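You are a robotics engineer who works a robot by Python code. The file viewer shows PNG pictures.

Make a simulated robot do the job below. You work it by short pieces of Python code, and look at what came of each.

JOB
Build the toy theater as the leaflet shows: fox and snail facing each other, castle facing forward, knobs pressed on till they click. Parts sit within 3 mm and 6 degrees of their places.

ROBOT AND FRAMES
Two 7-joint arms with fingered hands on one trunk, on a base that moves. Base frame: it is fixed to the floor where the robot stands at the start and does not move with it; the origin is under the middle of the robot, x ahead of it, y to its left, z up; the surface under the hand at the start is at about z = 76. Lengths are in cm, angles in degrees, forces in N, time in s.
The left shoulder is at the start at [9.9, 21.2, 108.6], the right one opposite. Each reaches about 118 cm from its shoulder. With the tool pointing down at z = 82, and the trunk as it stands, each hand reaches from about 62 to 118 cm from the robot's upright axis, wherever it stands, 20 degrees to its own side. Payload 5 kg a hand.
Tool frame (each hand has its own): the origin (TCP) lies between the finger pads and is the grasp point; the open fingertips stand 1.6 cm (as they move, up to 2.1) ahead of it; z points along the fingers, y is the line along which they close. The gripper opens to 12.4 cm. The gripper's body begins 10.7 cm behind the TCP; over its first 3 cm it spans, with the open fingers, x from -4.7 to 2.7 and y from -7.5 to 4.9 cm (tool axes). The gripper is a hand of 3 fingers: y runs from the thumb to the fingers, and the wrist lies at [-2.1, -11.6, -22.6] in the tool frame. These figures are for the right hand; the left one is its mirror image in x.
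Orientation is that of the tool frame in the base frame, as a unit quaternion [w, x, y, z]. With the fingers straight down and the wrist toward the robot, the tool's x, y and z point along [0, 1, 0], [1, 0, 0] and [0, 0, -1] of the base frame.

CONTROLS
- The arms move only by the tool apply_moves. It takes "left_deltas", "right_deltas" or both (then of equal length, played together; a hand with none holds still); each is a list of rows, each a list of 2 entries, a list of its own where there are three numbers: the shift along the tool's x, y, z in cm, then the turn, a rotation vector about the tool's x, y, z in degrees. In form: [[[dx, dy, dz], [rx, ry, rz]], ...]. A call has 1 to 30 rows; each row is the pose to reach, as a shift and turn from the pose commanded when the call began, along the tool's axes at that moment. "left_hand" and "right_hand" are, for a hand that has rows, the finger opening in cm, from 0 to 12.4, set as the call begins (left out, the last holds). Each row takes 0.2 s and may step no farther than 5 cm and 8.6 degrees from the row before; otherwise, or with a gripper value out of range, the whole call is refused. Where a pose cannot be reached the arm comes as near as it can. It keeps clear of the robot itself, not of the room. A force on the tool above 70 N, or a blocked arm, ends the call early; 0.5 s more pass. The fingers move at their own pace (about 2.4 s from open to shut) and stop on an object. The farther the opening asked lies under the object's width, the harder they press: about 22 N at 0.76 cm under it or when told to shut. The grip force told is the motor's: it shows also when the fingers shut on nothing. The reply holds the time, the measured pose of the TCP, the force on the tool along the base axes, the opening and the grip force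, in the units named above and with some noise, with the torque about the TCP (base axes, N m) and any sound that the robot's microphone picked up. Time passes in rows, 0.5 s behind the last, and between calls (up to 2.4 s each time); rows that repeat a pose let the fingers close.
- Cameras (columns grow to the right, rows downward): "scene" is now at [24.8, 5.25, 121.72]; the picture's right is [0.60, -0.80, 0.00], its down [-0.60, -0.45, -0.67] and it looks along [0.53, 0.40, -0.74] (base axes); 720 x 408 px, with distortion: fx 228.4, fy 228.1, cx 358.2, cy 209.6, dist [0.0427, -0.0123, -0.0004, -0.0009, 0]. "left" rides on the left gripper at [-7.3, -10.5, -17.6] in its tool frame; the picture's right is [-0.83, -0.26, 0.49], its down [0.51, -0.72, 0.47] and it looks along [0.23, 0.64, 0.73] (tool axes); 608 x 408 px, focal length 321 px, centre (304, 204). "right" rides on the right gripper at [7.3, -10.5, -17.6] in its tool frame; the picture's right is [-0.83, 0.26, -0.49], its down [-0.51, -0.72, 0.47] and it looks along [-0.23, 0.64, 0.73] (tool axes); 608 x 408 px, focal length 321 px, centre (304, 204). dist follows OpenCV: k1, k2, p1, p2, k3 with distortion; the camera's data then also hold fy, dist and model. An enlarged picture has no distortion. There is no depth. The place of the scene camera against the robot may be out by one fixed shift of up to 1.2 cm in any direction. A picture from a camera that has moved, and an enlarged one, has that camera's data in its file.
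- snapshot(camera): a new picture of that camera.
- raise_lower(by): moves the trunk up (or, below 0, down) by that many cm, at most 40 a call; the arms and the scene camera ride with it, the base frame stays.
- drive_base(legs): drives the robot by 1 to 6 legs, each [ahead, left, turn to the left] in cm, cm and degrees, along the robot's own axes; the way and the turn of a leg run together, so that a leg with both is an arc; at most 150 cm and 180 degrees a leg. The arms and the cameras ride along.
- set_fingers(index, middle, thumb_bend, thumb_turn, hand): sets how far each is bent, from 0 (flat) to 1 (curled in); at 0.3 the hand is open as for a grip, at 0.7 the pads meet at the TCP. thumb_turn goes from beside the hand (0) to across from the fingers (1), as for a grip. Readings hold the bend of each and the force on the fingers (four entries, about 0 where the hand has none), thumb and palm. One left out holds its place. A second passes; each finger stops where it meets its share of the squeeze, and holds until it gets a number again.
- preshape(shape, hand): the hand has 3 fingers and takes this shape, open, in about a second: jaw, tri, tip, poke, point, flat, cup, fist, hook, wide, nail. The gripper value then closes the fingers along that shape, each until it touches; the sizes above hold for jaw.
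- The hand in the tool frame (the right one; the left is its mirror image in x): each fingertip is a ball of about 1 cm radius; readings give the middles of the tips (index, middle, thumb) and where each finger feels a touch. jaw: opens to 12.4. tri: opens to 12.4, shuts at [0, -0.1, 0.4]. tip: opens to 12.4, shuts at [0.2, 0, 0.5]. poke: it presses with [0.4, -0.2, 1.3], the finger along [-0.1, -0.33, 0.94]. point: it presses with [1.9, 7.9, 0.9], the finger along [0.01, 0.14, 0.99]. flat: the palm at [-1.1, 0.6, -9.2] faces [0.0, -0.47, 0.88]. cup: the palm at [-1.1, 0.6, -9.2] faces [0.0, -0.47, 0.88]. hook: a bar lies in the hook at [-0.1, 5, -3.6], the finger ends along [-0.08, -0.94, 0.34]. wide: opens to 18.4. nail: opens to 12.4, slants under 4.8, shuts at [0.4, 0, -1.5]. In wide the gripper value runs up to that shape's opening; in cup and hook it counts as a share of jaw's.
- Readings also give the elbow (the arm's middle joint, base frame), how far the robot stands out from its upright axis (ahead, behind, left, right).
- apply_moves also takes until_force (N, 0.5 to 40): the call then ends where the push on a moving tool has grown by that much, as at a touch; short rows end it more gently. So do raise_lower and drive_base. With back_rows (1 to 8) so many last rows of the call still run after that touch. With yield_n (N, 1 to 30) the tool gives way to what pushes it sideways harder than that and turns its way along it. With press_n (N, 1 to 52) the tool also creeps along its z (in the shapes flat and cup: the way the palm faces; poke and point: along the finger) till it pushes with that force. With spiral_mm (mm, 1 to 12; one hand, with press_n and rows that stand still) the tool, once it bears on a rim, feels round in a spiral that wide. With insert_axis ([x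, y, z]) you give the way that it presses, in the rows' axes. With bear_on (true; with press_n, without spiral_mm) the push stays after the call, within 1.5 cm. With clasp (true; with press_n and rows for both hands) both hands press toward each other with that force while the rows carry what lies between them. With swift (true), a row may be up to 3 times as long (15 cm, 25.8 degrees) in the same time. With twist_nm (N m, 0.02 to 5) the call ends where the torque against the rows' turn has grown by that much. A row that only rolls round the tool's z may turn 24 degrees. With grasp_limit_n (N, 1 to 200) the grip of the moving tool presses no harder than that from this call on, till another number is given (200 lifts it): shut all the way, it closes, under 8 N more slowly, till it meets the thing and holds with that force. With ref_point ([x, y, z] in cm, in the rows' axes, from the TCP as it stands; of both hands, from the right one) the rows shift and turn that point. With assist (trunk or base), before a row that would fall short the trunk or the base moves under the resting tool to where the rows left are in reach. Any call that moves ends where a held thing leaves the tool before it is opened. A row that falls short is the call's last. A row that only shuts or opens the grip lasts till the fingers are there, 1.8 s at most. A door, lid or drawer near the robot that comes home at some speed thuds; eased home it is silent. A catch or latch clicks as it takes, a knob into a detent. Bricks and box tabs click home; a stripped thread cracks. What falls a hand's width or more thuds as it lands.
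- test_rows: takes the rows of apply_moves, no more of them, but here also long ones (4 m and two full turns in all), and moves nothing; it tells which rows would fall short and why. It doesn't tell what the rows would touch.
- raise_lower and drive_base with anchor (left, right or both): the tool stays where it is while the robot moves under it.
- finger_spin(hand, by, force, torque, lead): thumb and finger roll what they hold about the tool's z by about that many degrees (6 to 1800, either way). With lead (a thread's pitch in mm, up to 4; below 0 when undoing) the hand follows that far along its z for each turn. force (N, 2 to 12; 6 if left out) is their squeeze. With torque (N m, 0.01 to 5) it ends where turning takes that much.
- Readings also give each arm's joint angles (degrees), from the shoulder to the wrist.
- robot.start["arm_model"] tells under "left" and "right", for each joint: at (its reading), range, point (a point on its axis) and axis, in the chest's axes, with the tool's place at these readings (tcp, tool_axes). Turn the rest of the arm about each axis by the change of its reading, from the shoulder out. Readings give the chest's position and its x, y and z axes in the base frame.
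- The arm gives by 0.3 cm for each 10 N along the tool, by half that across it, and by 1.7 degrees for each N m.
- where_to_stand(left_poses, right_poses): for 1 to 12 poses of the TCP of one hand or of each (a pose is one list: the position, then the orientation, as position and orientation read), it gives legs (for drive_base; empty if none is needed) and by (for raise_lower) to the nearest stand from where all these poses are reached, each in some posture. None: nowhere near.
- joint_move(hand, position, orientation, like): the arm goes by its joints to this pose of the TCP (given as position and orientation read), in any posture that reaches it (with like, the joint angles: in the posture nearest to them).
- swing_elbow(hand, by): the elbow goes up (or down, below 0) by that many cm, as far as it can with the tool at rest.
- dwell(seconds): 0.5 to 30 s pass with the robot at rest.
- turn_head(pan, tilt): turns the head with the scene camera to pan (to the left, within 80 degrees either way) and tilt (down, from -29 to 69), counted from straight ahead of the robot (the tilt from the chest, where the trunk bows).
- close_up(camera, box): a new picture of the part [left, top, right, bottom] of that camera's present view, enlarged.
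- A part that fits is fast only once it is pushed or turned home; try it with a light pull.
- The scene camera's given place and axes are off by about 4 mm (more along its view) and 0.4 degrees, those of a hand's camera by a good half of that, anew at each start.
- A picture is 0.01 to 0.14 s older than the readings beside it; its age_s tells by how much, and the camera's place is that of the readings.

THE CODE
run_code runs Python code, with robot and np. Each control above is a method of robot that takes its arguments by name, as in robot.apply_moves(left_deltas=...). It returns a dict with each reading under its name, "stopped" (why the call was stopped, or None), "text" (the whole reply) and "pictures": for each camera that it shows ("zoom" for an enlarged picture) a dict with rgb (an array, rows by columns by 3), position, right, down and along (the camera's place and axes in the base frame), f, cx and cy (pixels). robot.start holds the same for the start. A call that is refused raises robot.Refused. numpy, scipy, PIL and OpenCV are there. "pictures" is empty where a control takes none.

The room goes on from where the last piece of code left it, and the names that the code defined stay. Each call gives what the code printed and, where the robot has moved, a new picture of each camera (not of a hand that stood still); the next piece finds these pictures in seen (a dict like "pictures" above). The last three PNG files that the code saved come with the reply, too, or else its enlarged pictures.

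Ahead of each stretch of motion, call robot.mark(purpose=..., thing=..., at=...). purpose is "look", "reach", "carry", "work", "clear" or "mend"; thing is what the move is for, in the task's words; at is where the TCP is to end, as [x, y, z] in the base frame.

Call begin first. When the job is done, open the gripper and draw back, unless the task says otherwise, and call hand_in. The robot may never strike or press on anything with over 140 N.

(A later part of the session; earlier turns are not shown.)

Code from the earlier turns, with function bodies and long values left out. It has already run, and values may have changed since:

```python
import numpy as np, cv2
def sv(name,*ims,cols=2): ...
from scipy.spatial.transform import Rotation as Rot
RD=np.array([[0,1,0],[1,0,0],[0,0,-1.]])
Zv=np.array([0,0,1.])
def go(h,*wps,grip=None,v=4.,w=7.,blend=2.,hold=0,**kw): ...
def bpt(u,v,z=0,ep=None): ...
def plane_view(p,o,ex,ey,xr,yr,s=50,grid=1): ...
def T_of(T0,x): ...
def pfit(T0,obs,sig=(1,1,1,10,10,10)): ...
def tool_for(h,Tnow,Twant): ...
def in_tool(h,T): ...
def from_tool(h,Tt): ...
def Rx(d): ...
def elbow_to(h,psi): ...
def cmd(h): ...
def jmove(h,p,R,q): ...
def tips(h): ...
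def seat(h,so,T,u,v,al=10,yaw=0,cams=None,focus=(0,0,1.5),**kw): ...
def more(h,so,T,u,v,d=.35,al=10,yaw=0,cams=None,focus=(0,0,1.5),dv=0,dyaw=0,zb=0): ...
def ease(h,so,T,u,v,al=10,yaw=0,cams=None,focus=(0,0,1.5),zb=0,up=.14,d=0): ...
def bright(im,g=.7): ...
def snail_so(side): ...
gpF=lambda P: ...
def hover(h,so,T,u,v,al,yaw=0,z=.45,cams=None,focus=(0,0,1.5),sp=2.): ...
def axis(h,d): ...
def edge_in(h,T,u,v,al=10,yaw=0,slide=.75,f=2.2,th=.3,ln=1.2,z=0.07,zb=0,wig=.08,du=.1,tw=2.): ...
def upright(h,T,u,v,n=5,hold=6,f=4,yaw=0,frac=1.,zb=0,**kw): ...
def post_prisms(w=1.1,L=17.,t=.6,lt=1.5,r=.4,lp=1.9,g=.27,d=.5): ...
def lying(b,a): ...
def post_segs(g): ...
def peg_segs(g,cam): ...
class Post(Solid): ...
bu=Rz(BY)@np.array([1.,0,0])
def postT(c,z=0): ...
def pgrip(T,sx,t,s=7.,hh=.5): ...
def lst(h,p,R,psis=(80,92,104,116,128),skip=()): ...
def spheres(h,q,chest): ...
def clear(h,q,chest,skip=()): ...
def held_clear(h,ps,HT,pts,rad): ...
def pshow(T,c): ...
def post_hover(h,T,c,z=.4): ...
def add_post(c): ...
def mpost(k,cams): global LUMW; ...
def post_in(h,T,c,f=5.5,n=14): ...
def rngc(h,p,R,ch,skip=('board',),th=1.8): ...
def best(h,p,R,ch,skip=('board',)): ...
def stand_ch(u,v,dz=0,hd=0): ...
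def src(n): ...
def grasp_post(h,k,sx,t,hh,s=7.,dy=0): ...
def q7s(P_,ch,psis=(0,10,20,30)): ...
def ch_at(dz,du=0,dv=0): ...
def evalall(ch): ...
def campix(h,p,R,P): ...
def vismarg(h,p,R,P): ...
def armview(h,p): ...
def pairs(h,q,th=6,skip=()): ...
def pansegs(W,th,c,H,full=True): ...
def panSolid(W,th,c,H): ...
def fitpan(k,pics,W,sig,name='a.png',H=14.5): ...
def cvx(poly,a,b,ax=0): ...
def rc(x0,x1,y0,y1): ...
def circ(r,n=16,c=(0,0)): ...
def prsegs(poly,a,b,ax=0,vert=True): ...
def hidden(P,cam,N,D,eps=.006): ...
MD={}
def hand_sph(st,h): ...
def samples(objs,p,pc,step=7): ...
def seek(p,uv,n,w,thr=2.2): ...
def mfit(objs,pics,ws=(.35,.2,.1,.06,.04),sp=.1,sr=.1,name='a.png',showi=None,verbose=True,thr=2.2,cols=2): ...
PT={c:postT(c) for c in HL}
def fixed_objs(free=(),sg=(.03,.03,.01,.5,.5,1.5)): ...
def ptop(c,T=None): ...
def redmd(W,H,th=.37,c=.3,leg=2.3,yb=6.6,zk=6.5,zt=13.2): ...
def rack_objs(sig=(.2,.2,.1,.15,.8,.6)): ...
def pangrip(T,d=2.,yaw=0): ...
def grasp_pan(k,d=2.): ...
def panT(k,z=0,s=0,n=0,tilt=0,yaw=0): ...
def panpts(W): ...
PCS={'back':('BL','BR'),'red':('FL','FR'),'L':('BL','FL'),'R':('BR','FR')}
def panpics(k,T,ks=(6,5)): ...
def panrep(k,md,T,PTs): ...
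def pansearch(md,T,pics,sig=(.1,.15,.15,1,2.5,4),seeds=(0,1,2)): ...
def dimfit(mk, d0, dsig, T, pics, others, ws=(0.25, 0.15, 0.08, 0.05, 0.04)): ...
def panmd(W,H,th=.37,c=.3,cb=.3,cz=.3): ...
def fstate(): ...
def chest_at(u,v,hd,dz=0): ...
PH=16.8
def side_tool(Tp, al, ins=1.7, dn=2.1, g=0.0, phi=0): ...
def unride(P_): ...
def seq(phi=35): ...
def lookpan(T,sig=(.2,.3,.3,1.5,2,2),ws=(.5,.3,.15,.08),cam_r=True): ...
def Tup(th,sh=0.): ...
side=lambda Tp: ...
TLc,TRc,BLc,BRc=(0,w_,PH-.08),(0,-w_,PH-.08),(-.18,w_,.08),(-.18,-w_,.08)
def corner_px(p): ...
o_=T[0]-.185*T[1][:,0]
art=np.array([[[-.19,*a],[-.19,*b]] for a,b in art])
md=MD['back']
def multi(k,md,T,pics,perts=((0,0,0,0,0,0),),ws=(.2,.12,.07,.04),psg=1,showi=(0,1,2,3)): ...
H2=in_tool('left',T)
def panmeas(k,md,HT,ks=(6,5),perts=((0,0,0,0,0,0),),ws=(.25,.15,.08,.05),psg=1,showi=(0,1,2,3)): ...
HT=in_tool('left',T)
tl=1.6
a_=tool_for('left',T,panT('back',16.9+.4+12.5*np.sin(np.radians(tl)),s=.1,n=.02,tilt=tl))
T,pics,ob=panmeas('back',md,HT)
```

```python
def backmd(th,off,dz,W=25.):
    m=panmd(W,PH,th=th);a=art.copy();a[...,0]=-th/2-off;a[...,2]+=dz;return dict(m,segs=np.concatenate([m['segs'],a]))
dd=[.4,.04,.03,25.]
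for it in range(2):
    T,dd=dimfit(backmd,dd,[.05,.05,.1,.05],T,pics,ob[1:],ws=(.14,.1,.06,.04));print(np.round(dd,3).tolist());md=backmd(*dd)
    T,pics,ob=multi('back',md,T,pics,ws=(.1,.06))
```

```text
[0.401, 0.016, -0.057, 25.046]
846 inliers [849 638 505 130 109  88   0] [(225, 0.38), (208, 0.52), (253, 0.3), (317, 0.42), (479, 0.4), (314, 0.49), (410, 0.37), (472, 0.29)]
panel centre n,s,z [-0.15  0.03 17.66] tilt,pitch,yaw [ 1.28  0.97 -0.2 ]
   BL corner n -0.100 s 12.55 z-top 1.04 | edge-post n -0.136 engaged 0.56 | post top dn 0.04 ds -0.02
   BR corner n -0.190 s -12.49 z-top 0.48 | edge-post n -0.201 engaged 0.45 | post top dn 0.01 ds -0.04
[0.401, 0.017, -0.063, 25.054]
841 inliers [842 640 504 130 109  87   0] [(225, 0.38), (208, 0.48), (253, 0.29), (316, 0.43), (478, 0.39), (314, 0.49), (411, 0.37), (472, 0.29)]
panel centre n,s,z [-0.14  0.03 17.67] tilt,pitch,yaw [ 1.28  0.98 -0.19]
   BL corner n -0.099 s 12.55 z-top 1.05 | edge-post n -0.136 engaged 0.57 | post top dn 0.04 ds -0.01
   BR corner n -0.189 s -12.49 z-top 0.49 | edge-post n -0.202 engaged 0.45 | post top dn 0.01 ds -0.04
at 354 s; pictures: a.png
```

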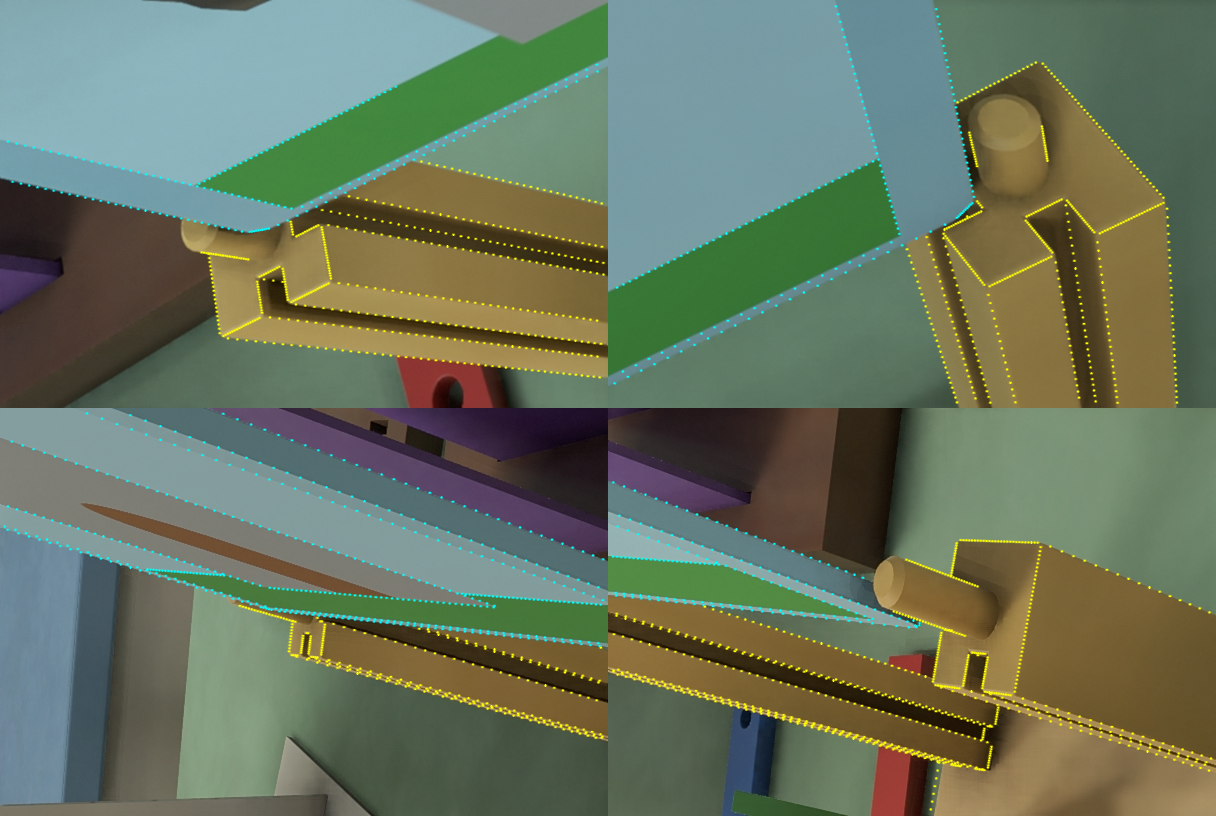

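```python
MD['back']=md;HT=in_tool('left',T);tl=2.3;sn=12.5*np.sin(np.radians(tl))
a_=tool_for('left',T,panT('back',16.9-.55+sn,s=.2,n=.025,tilt=tl,yaw=-.06))
robot.mark(purpose='work',thing='backdrop',at=(bpt(8.2,0,PH-5)).round(1).tolist())
go('left',(a_[0]+.85*Zv,a_[1],.2),a_+(.25,),w=1,blend=1.,hold=1,until_force=2.5);fstate()
T,pics,ob=panmeas('back',md,HT,psg=1.5)
```

```text
t 355.4 None {}
  left p [72.67, 1.91, 107.71] F [0.3, 0.5, -1.2] gap 0.02 err [ 0.03  0.04 -0.15] 0.3 psi 97 (14.1, 'tip-postBR') [  99    9 -101  112   47  -87   98]
355.4 [0.7, 0.7, 0.69, 1.0]  tips [[-0.94, 0.66, 0.53], [1.63, 0.82, 0.5], [-0.04, -1.3, 0.27]] ff [5.1, 2.2, 7.3]
     sun [412.6, 194.5]
871 inliers [877 629 515 128 105  85   0] [(218, 0.41), (210, 0.42), (259, 0.34), (325, 0.44), (469, 0.36), (318, 0.48), (412, 0.38), (482, 0.24)]
panel centre n,s,z [ 0.03  0.15 16.77] tilt,pitch,yaw [ 2.21 -0.17 -0.13]
   BL corner n 0.059 s 12.67 z-top 0.36 | edge-post n 0.018 engaged 0.68 | post top dn 0.04 ds -0.01
   BR corner n 0.003 s -12.37 z-top -0.61 | edge-post n -0.021 engaged 0.36 | post top dn 0.02 ds -0.03
   in-hand change [-0.09 -0.08  0.08] [-0.1   0.08 -0.05]
at 355 s; pictures: scene, left, a.png
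```

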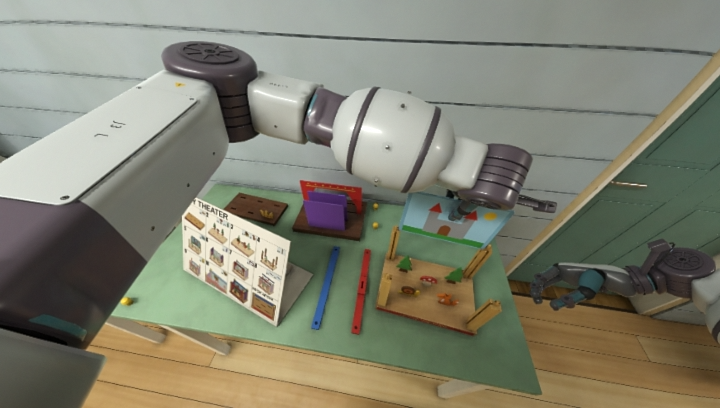

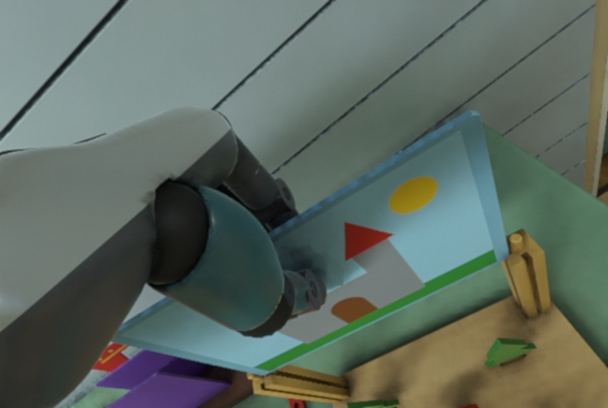

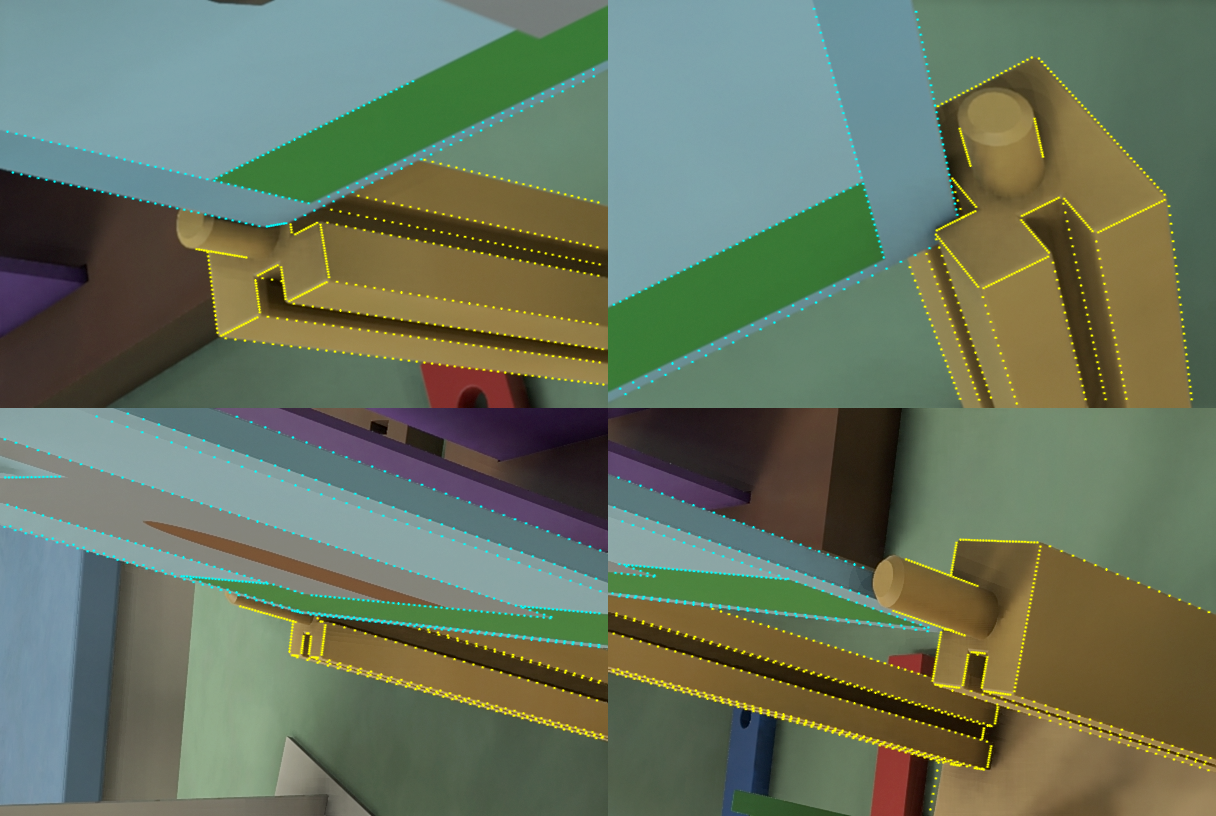

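```python
HT=in_tool('left',T)
a1=tool_for('left',T,panT('back',16.9-.15,s=-.12,n=.02,tilt=2.,yaw=-.1));a2=tool_for('left',T,panT('back',16.9-1.2,s=-.1,n=.02,tilt=.3,yaw=-.1))
go('left',a1+(.2,),a2+(.28,),w=1,blend=1.,hold=1,until_force=2.5);fstate()
T,pics,ob=panmeas('back',md,HT,psg=1.5)
```

```text
t 357.4 None {}
  left p [72.62, 1.9, 106.68] F [0.7, 0.0, 0.1] gap 0.01 err [-0.03 -0.16  0.04] 0.3 psi 97 (13.5, 'tip-postBR') [  97   10 -101  112   45  -86   98]
357.4 [0.7, 0.7, 0.69, 1.0]  tips [[-0.94, 0.66, 0.53], [1.63, 0.82, 0.5], [0.0, -1.22, 0.33]] ff [5.1, 2.6, 7.6]
     sun [419.7, 200.6]
236 inliers [237 301 458 132 112  98   0] [(64, 1.06), (132, 0.66), (148, 0.44), (274, 0.45), (229, 0.62), (224, 0.73), (399, 0.44), (358, 0.37)]
panel centre n,s,z [-0.2  -0.15 15.73] tilt,pitch,yaw [ 0.87  0.64 -0.97]
   BL corner n 0.015 s 12.38 z-top -0.98 | edge-post n -0.022 engaged 0.29 | post top dn 0.05 ds 0.07
   BR corner n -0.412 s -12.67 z-top -1.35 | edge-post n -0.448 engaged 0.63 | post top dn 0.05 ds -0.07
   in-hand change [-0.16  0.03 -0.  ] [ 0.28  0.71 -0.8 ]
at 357 s; pictures: scene, left, a.png
```

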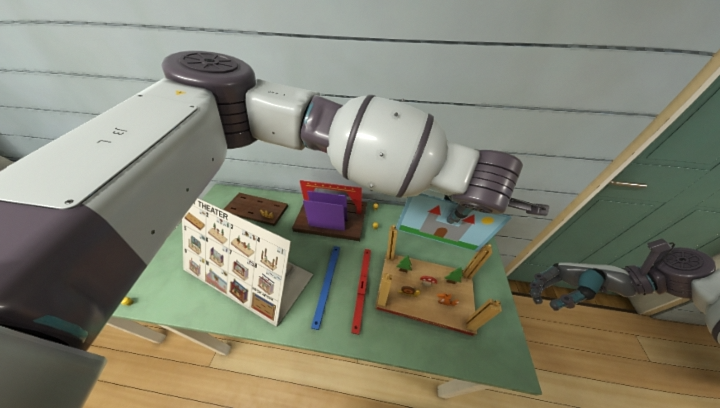

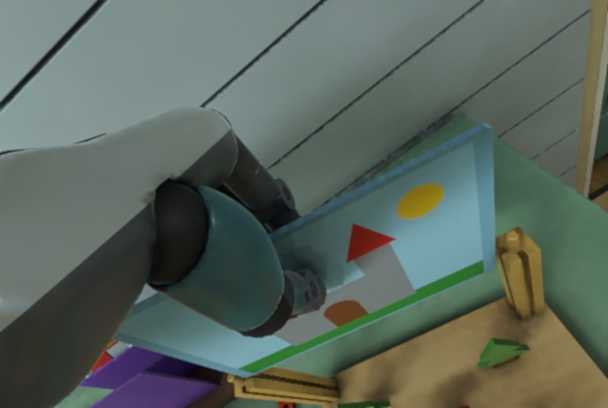

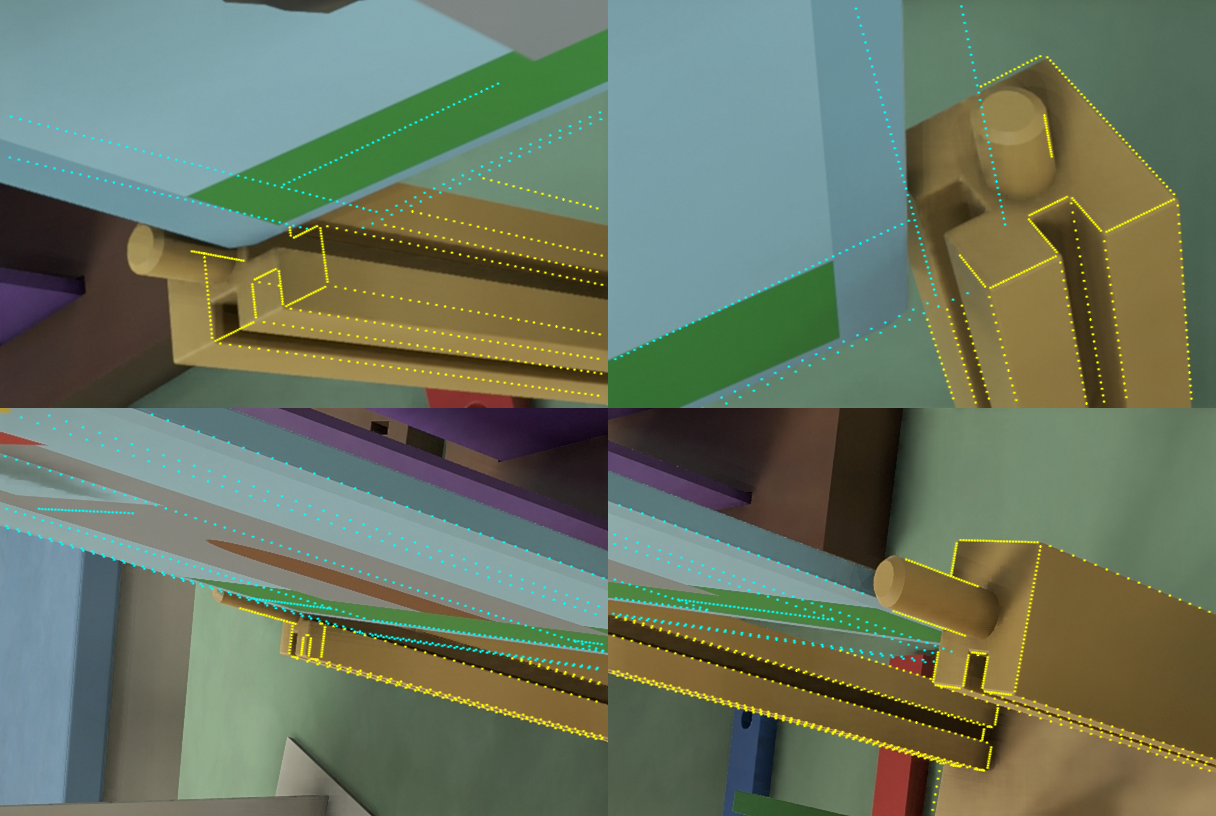

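```python
Tg=from_tool('left',HT);gp=np.array([0,.3,PH-5.3])
def rot_grip(T,a,gp): R=T[1]@Rx(a);return T[0]+T[1]@gp-R@gp,R
pics=panpics('back',Tg,(4,4));best=None
PT0=dict(PT)
for a in (3.5,4.5,5.5):
  for lean_ in (2.,):
    PT['BL']=(PT0['BL'][0],Rot.from_rotvec(-np.radians(lean_)*bu).as_matrix()@PT0['BL'][1])
    pp=[dict(p) for p in pics];ob=[dict(n='p',md=md,T=rot_grip(Tg,a,gp),sig=(.2,.2,.2,1,1,1))]+fixed_objs(free=PCS['back'],sg=(.05,.05,.02,1.5,1.5,1.5))
    n=mfit(ob,pp,ws=(.3,.2,.1,.06),name=None,verbose=False,sp=.13,sr=.13);print(a,n)
    if best is None or n[0]+n[1]>best[0]: best=(n[0]+n[1],ob,pp)
PT.update(PT0);_,ob,pics=best;mfit(ob,pics,ws=(.1,.06,.04),showi=(0,1,3,4),sp=.13,sr=.13);T=ob[0]['T'];panrep('back',md,T,{o['n']:o['T'] for o in ob[1:5]})
H2=in_tool('left',T);print('   in-hand change',(H2[0]-HT[0])@HT[1],Rot.from_matrix(HT[1].T@H2[1]).as_rotvec(degrees=True))
```

```text
3.5 [643 683 534 132 113  79   0]
4.5 [639 682 538 132 113  78   0]
5.5 [637 680 529 132 112  78   0]
inliers [921 694 561 132 111  86   0] [(246, 0.35), (229, 0.4), (298, 0.26), (345, 0.29), (508, 0.4), (316, 0.49), (417, 0.36), (513, 0.28)]
panel centre n,s,z [ 0.15  1.03 15.68] tilt,pitch,yaw [ 6.38 -0.43 -0.01]
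   BL corner n 0.149 s 13.48 z-top 0.17 | edge-post n 0.087 engaged 0.68 | post top dn 0.06 ds 0.80
   BR corner n 0.154 s -11.42 z-top -2.61 | edge-post n 0.102 engaged -0.35 | post top dn 0.03 ds -0.06
   in-hand change [ 0.19  1.21 -0.07] [ 5.79 -0.35  0.16]
at 357 s; pictures: a.png
```

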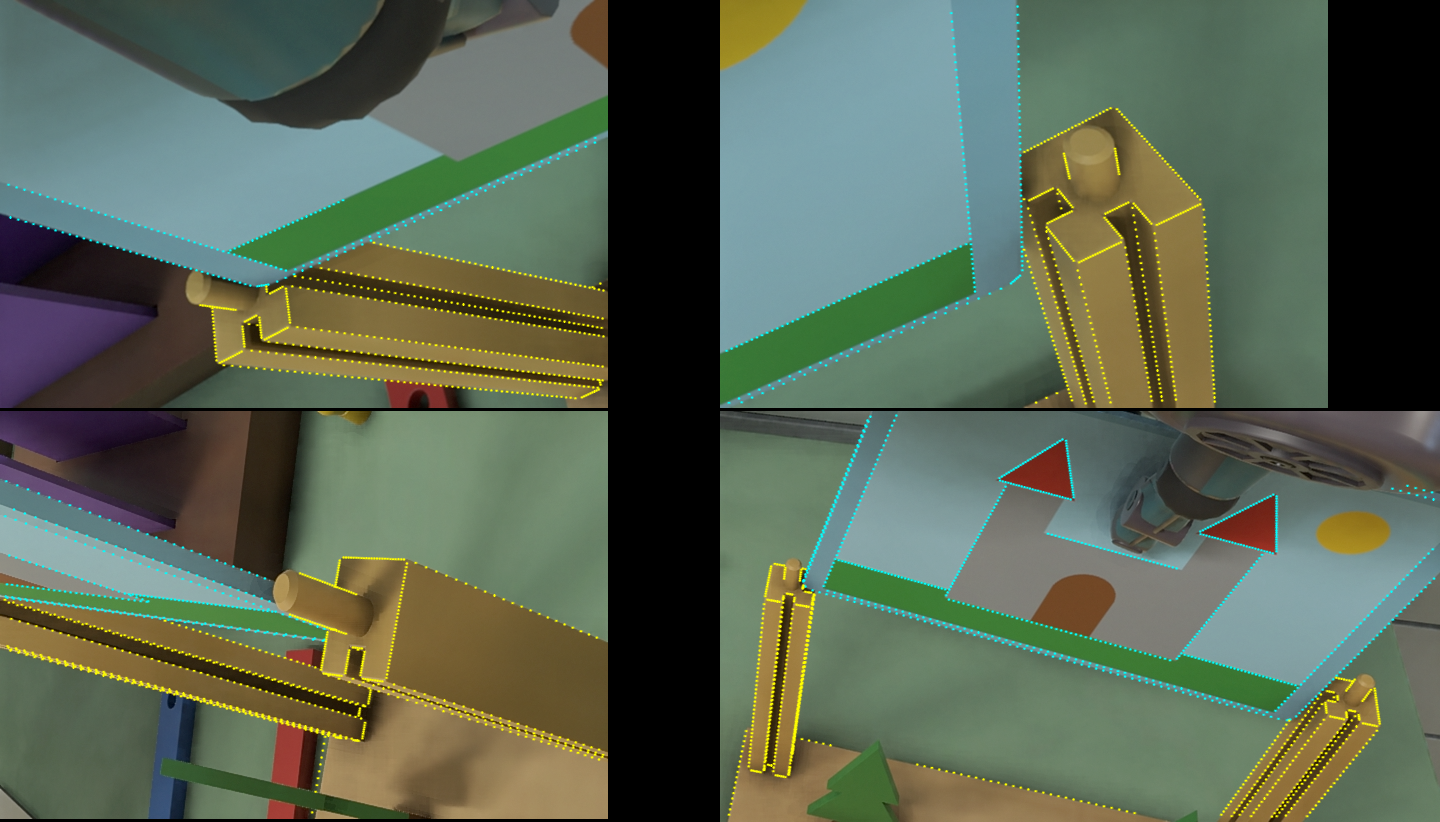

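```python
HT=in_tool('left',T)
robot.mark(purpose='mend',thing='backdrop',at=(bpt(8.2,0,PH-5)).round(1).tolist())
a0=tool_for('left',T,panT('back',16.15,s=.9,n=.1,tilt=6.2));a1=tool_for('left',T,panT('back',17.0,s=.62,n=.04,tilt=2.4));a2=tool_for('left',T,panT('back',16.95,s=-.12,n=.04,tilt=2.4))
go('left',a0+(.4,),a1+(.5,),a2+(.2,),w=1.5,blend=1.,hold=1);fstate()
T,pics,ob=panmeas('back',md,HT,psg=1.5,perts=((0,0,0,0,0,0),(0,.2,0,1,0,0),(0,-.2,0,-1,0,0)))
```

```text
t 359.4 None {}
  left p [72.71, 1.62, 107.94] F [0.5, 0.0, -1.4] gap 0.01 err [ 0.01  0.02 -0.07] 0.2 psi 95 (14.1, 'tip-postBR') [ 97  12 -99 113  46 -83  99]
359.4 [0.7, 0.7, 0.69, 1.0]  tips [[-0.94, 0.66, 0.53], [1.54, 0.71, 0.49], [0.01, -1.15, 0.28]] ff [5.1, 2.7, 7.9]
     sun [417.6, 199.0]
866 867 867 inliers [871 586 483 131 110  84   0] [(224, 0.44), (188, 0.37), (256, 0.32), (328, 0.4), (463, 0.39), (301, 0.49), (409, 0.36), (474, 0.25)]
panel centre n,s,z [-0.2  -0.55 17.  ] tilt,pitch,yaw [ 0.22  0.61 -0.54]
   BL corner n -0.079 s 11.97 z-top 0.15 | edge-post n -0.110 engaged -0.05 | post top dn 0.03 ds 0.02
   BR corner n -0.316 s -13.08 z-top 0.05 | edge-post n -0.340 engaged 0.83 | post top dn 0.02 ds -0.25
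   in-hand change [-0.22 -0.42  0.14] [-2.06  0.44 -0.57]
at 359 s; pictures: scene, left, a.png
```

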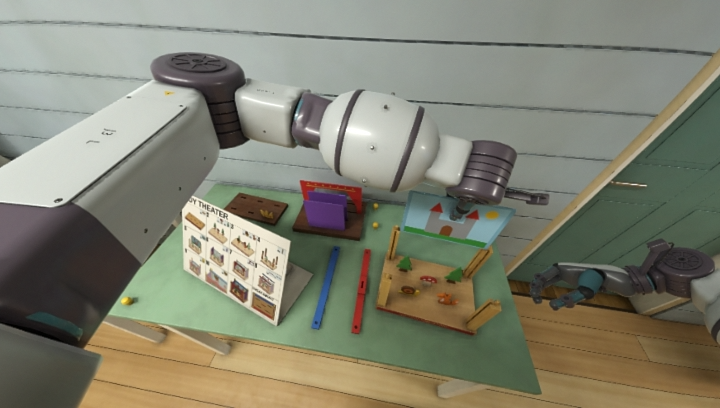

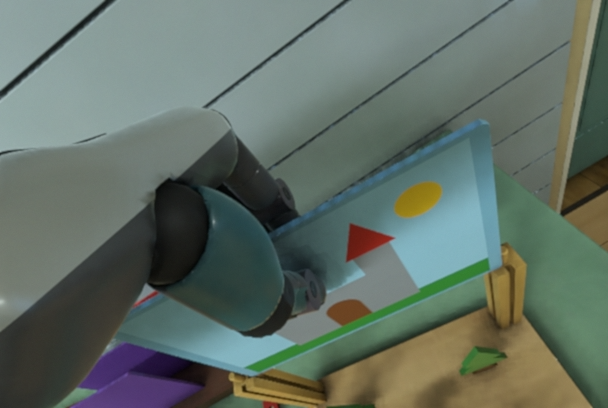

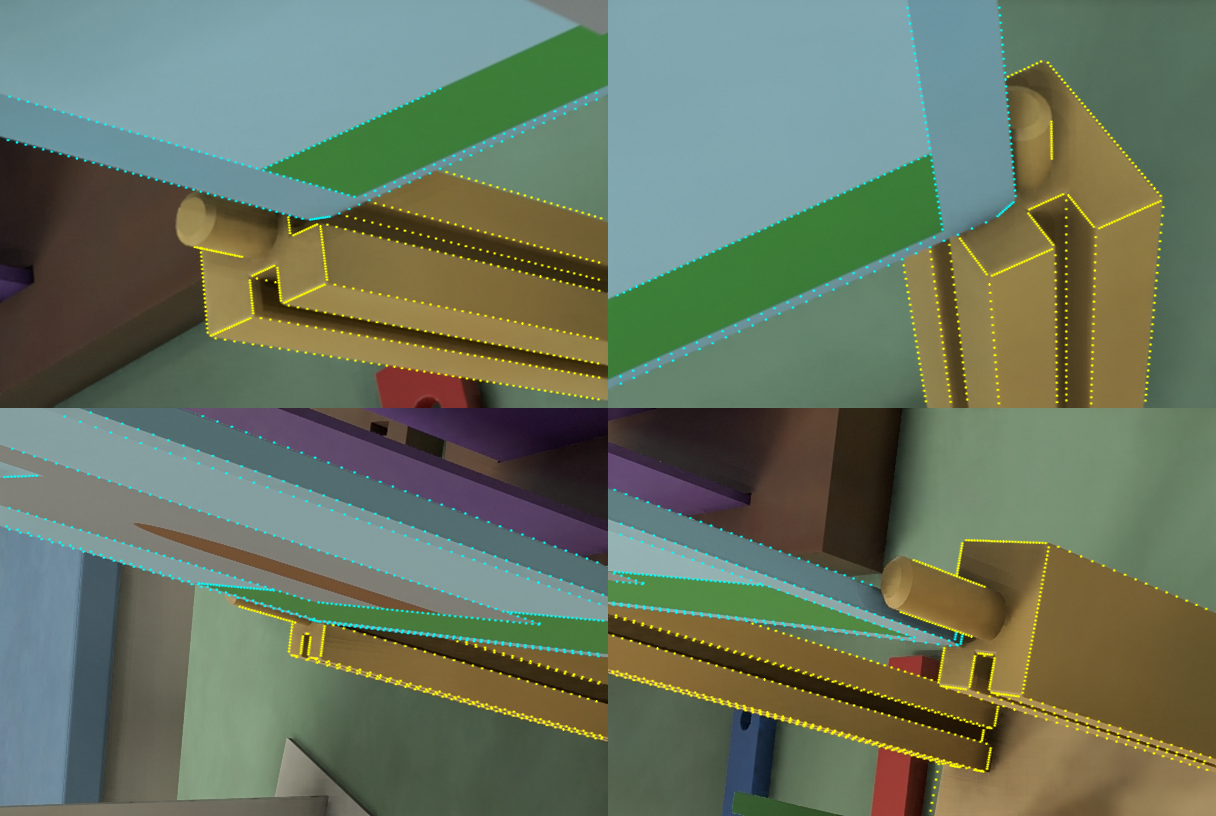

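```python
HT=in_tool('left',T);tl=-2.2;sn=12.5*np.sin(np.radians(abs(tl)))
a0=tool_for('left',T,panT('back',17.45,s=-.35,n=-.1,tilt=0));a1=tool_for('left',T,panT('back',16.9+.35+sn,s=-.22,n=.04,tilt=tl))
go('left',a0+(.3,),a1+(.3,),w=1.2,blend=1.,hold=1);fstate()
P3_=((0,0,0,0,0,0),(0,.2,0,1,0,0),(0,-.2,0,-1,0,0))
T,pics,ob=panmeas('back',md,HT,psg=1.5,perts=P3_)
```

```text
t 360.9 None {}
  left p [72.61, 2.57, 108.69] F [0.4, 0.5, -1.3] gap 0.01 err [0.06 0.12 0.03] 0.4 psi 94 (14.6, 'tip-postBL') [ 96  14 -99 114  44 -82 100]
360.9 [0.7, 0.7, 0.69, 1.0]  tips [[-0.94, 0.66, 0.53], [1.54, 0.71, 0.49], [0.01, -1.15, 0.28]] ff [5.0, 2.8, 7.8]
     sun [417.7, 199.1]
815 817 816 inliers [807 597 522 133 111  83   0] [(234, 0.41), (202, 0.49), (258, 0.34), (311, 0.47), (467, 0.37), (299, 0.51), (410, 0.38), (466, 0.28)]
panel centre n,s,z [ 0.17 -0.19 17.71] tilt,pitch,yaw [-1.99 -0.41  0.09]
   BL corner n 0.152 s 12.33 z-top 0.38 | edge-post n 0.118 engaged 0.30 | post top dn 0.03 ds 0.03
   BR corner n 0.186 s -12.71 z-top 1.25 | edge-post n 0.158 engaged 0.66 | post top dn 0.03 ds -0.05
   in-hand change [ 0.04 -0.15 -0.04] [-0.21 -0.45  0.07]
at 361 s; pictures: scene, left, a.png
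```

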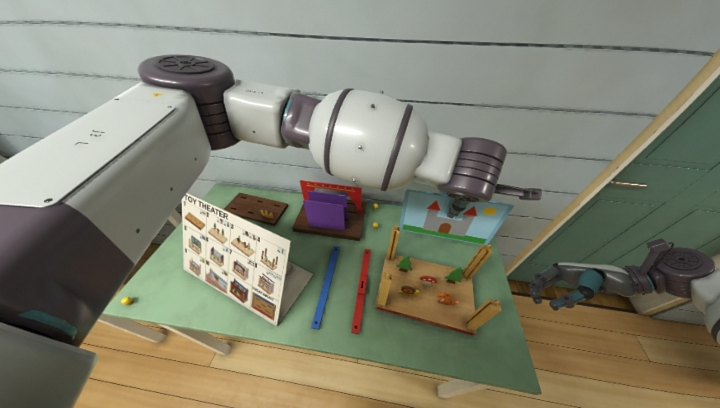

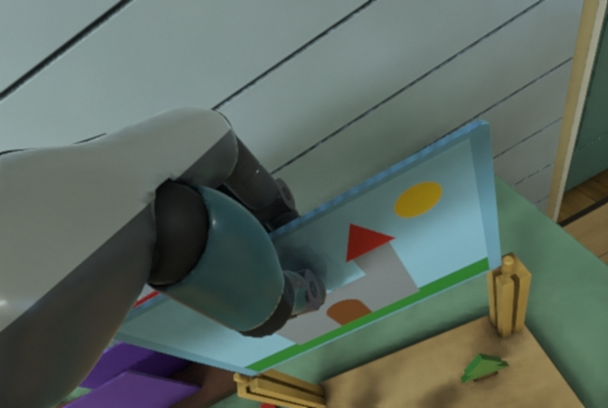

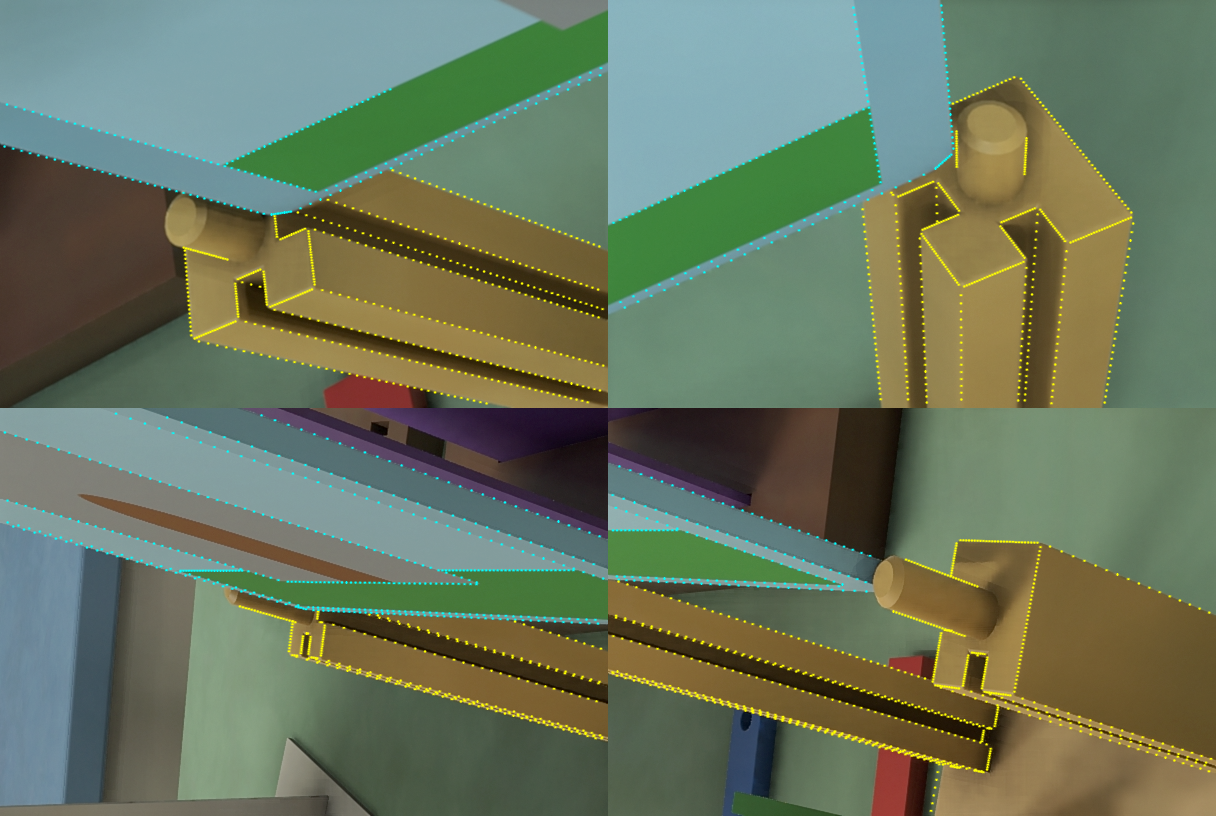

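```python
def shift(k,*steps,v=.25,hold=1,h='left',**kw):
    W=panT(k)[1];p,R=cmd(h);w=[]
    for s in steps: p=p+W@np.array(s,float);w.append((p,R,v))
    return go(h,*w,blend=1.,hold=hold,**kw)
HT=in_tool('left',T)
robot.mark(purpose='work',thing='backdrop',at=(bpt(8.2,0,PH-5)).round(1).tolist())
shift('back',(-.12,-.06,-.05),(0,0,-.85));fstate()
T,pics,ob=panmeas('back',md,HT,psg=1.5,perts=P3_)
```

```text
t 362.2 None {}
  left p [72.66, 2.38, 107.93] F [0.2, -0.2, 0.0] gap 0.01 err [ 0.19 -0.02  0.16] 0.1 psi 95 (14.1, 'tip-postBL') [ 96  13 -99 114  44 -82 100]
362.2 [0.7, 0.7, 0.69, 1.0]  tips [[-0.94, 0.66, 0.53], [1.54, 0.71, 0.49], [0.01, -1.15, 0.28]] ff [5.6, 3.1, 8.8]
     sun [417.2, 198.3]
834 831 834 inliers [830 588 519 134 107  84   0] [(222, 0.42), (201, 0.46), (247, 0.31), (318, 0.46), (467, 0.36), (299, 0.51), (414, 0.37), (468, 0.27)]
panel centre n,s,z [ 0.15 -0.26 16.87] tilt,pitch,yaw [-1.9  -0.16  0.41]
   BL corner n 0.058 s 12.26 z-top -0.44 | edge-post n 0.025 engaged 0.24 | post top dn 0.03 ds 0.03
   BR corner n 0.238 s -12.78 z-top 0.39 | edge-post n 0.207 engaged 0.74 | post top dn 0.03 ds -0.04
   in-hand change [-0.02  0.18 -0.08] [0.34 0.28 0.27]
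at 362 s; pictures: scene, left, a.png
```

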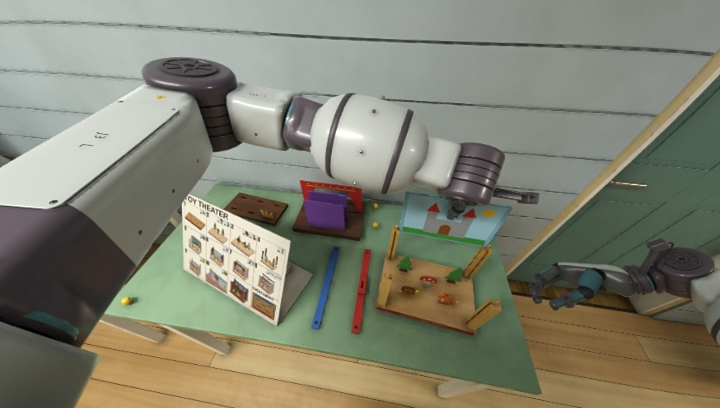

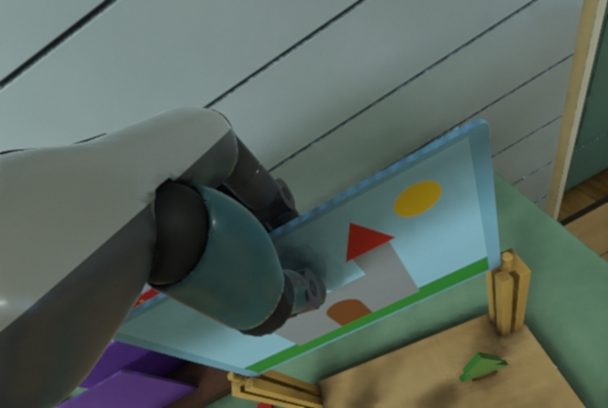

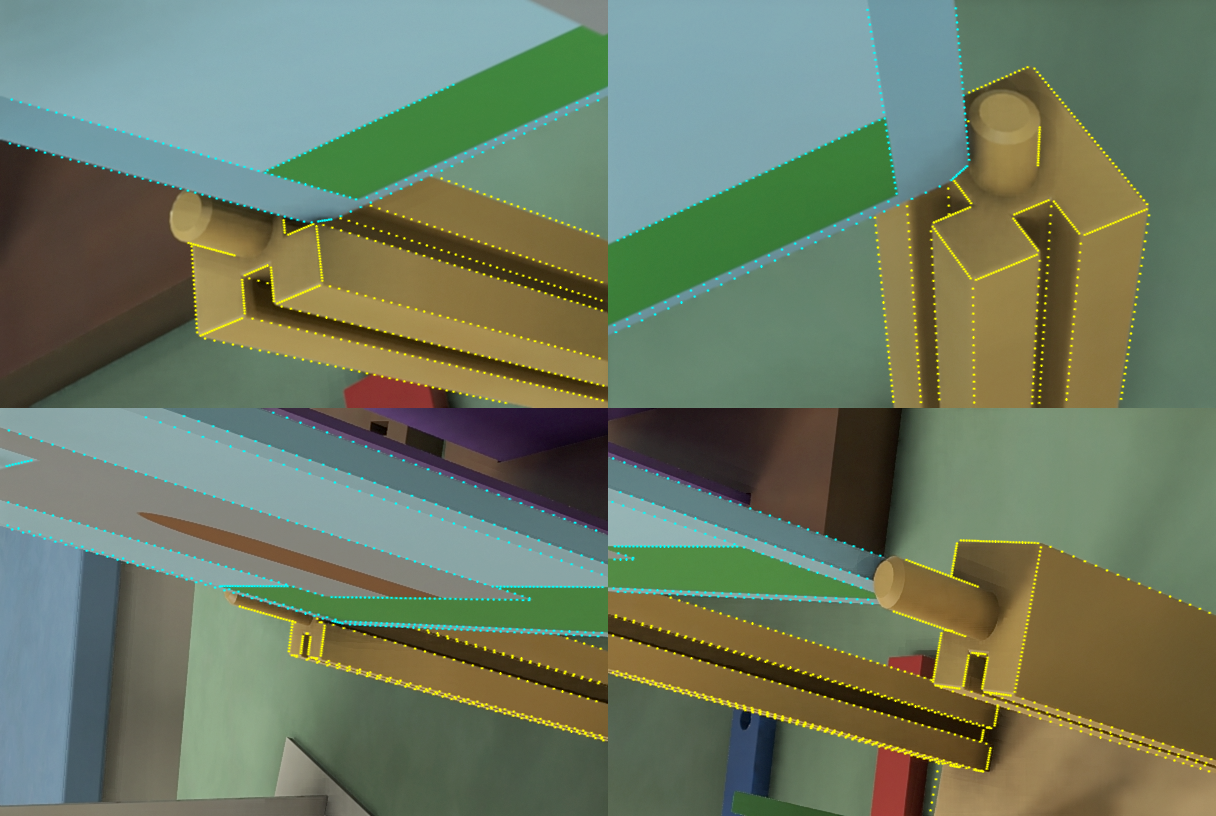

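```python
def nudge(k,T,d=(0,0,0),rot=(0,0,0),then=(),v=.25,hold=1,h='left',**kw):
    # incremental: shift d and turn rot (deg, about the panel's bottom centre), both in the slot's axes
    W=panT(k)[1];p,R=cmd(h);Q=W@Rot.from_rotvec(np.radians(rot)).as_matrix()@W.T;p=T[0]+Q@(p-T[0])+W@np.array(d,float);R=Q@R;w=[(p,R,v)]
    for s in then: p=p+W@np.array(s,float);w.append((p,R,v))
    return go(h,*w,blend=1.,hold=hold,w=1.2,**kw)
HT=in_tool('left',T)
nudge('back',T,(-.1,.66,-.05),(0,0,-.4));fstate()
T,pics,ob=panmeas('back',md,HT,psg=1.5,perts=P3_,ws=(.3,.2,.1,.06))
```

```text
t 363.3 None {}
  left p [72.34, 3.06, 107.83] F [0.1, 0.3, -1.0] gap 0.01 err [0.1  0.07 0.05] 0.4 psi 95 (13.6, 'tip-postBL') [ 96  14 -99 115  43 -82 100]
363.3 [0.7, 0.7, 0.69, 1.0]  tips [[-0.94, 0.66, 0.53], [1.54, 0.71, 0.49], [0.01, -1.15, 0.28]] ff [5.6, 3.2, 8.9]
     sun [417.1, 198.1]
838 845 841 inliers [840 595 527 133 112  83   0] [(219, 0.42), (200, 0.48), (252, 0.3), (318, 0.45), (483, 0.37), (310, 0.5), (410, 0.38), (480, 0.26)]
panel centre n,s,z [ 0.07  0.4  16.72] tilt,pitch,yaw [-2.02 -0.2   0.46]
   BL corner n -0.028 s 12.92 z-top -0.62 | edge-post n -0.067 engaged 0.58 | post top dn 0.04 ds 0.36
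   BR corner n 0.172 s -12.12 z-top 0.26 | edge-post n 0.138 engaged 0.08 | post top dn 0.03 ds -0.04
   in-hand change [ 0.01 -0.08 -0.05] [-0.12 -0.04  0.05]
at 363 s; pictures: scene, left, a.png
```

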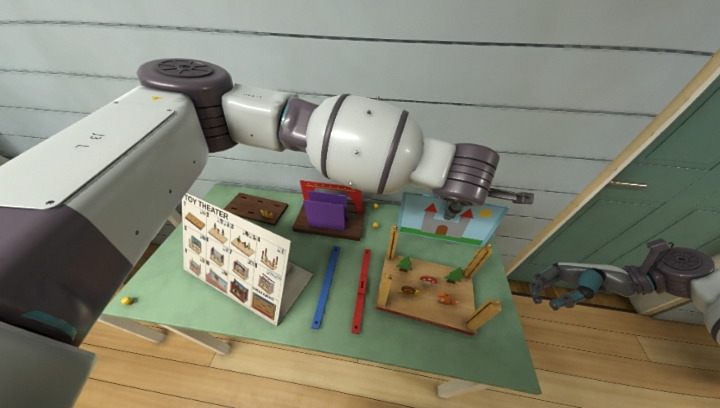

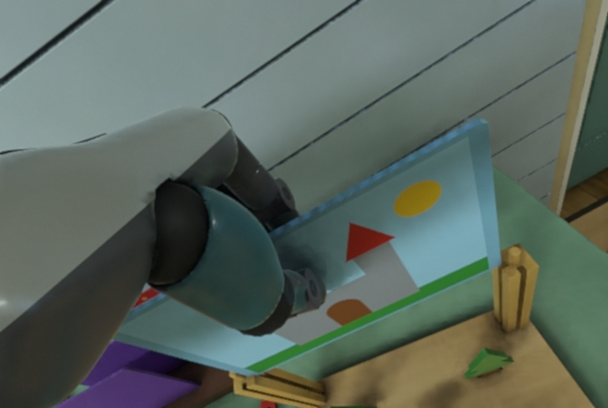

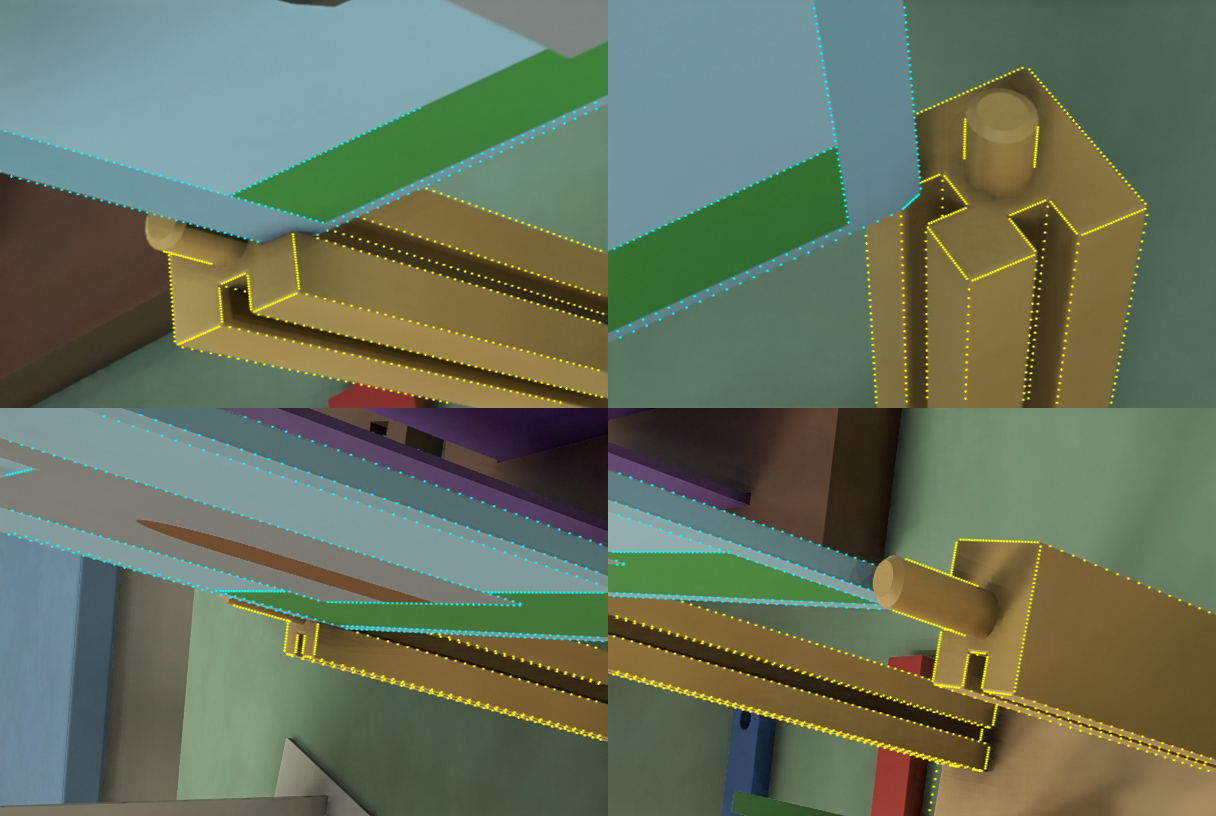

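```python
HT=in_tool('left',T)
nudge('back',T,(-.08,0,-1.2),(0,0,-.35),then=[(0,-.42,0)],v=.3);fstate()
T,pics,ob=panmeas('back',md,HT,psg=1.5,perts=P3_,ws=(.3,.2,.1,.06))
```

```text
t 365.0 None {}
  left p [72.2, 2.54, 106.59] F [-0.2, 0.2, -0.8] gap 0.01 err [-0.13 -0.05 -0.01] 0.2 psi 95 (13.2, 'tip-postBL') [  95   14 -100  114   42  -81  101]
365.0 [0.7, 0.7, 0.69, 1.0]  tips [[-0.94, 0.66, 0.53], [1.54, 0.71, 0.49], [0.01, -1.15, 0.28]] ff [5.5, 3.3, 8.8]
     sun [417.6, 198.9]
655 659 732 inliers [890 546 514 136 108  84   0] [(199, 0.47), (209, 0.52), (250, 0.28), (333, 0.42), (469, 0.38), (311, 0.47), (403, 0.39), (491, 0.28)]
panel centre n,s,z [-0.1  0.  15.5] tilt,pitch,yaw [-1.72 -0.32 -0.26]
   BL corner n -0.041 s 12.53 z-top -1.77 | edge-post n -0.071 engaged 0.57 | post top dn 0.02 ds 0.01
   BR corner n -0.157 s -12.52 z-top -1.02 | edge-post n -0.193 engaged -0.05 | post top dn 0.03 ds -0.53
   in-hand change [0.11 0.04 0.02] [ 0.22 -0.01 -0.15]
at 365 s; pictures: scene, left, a.png
```

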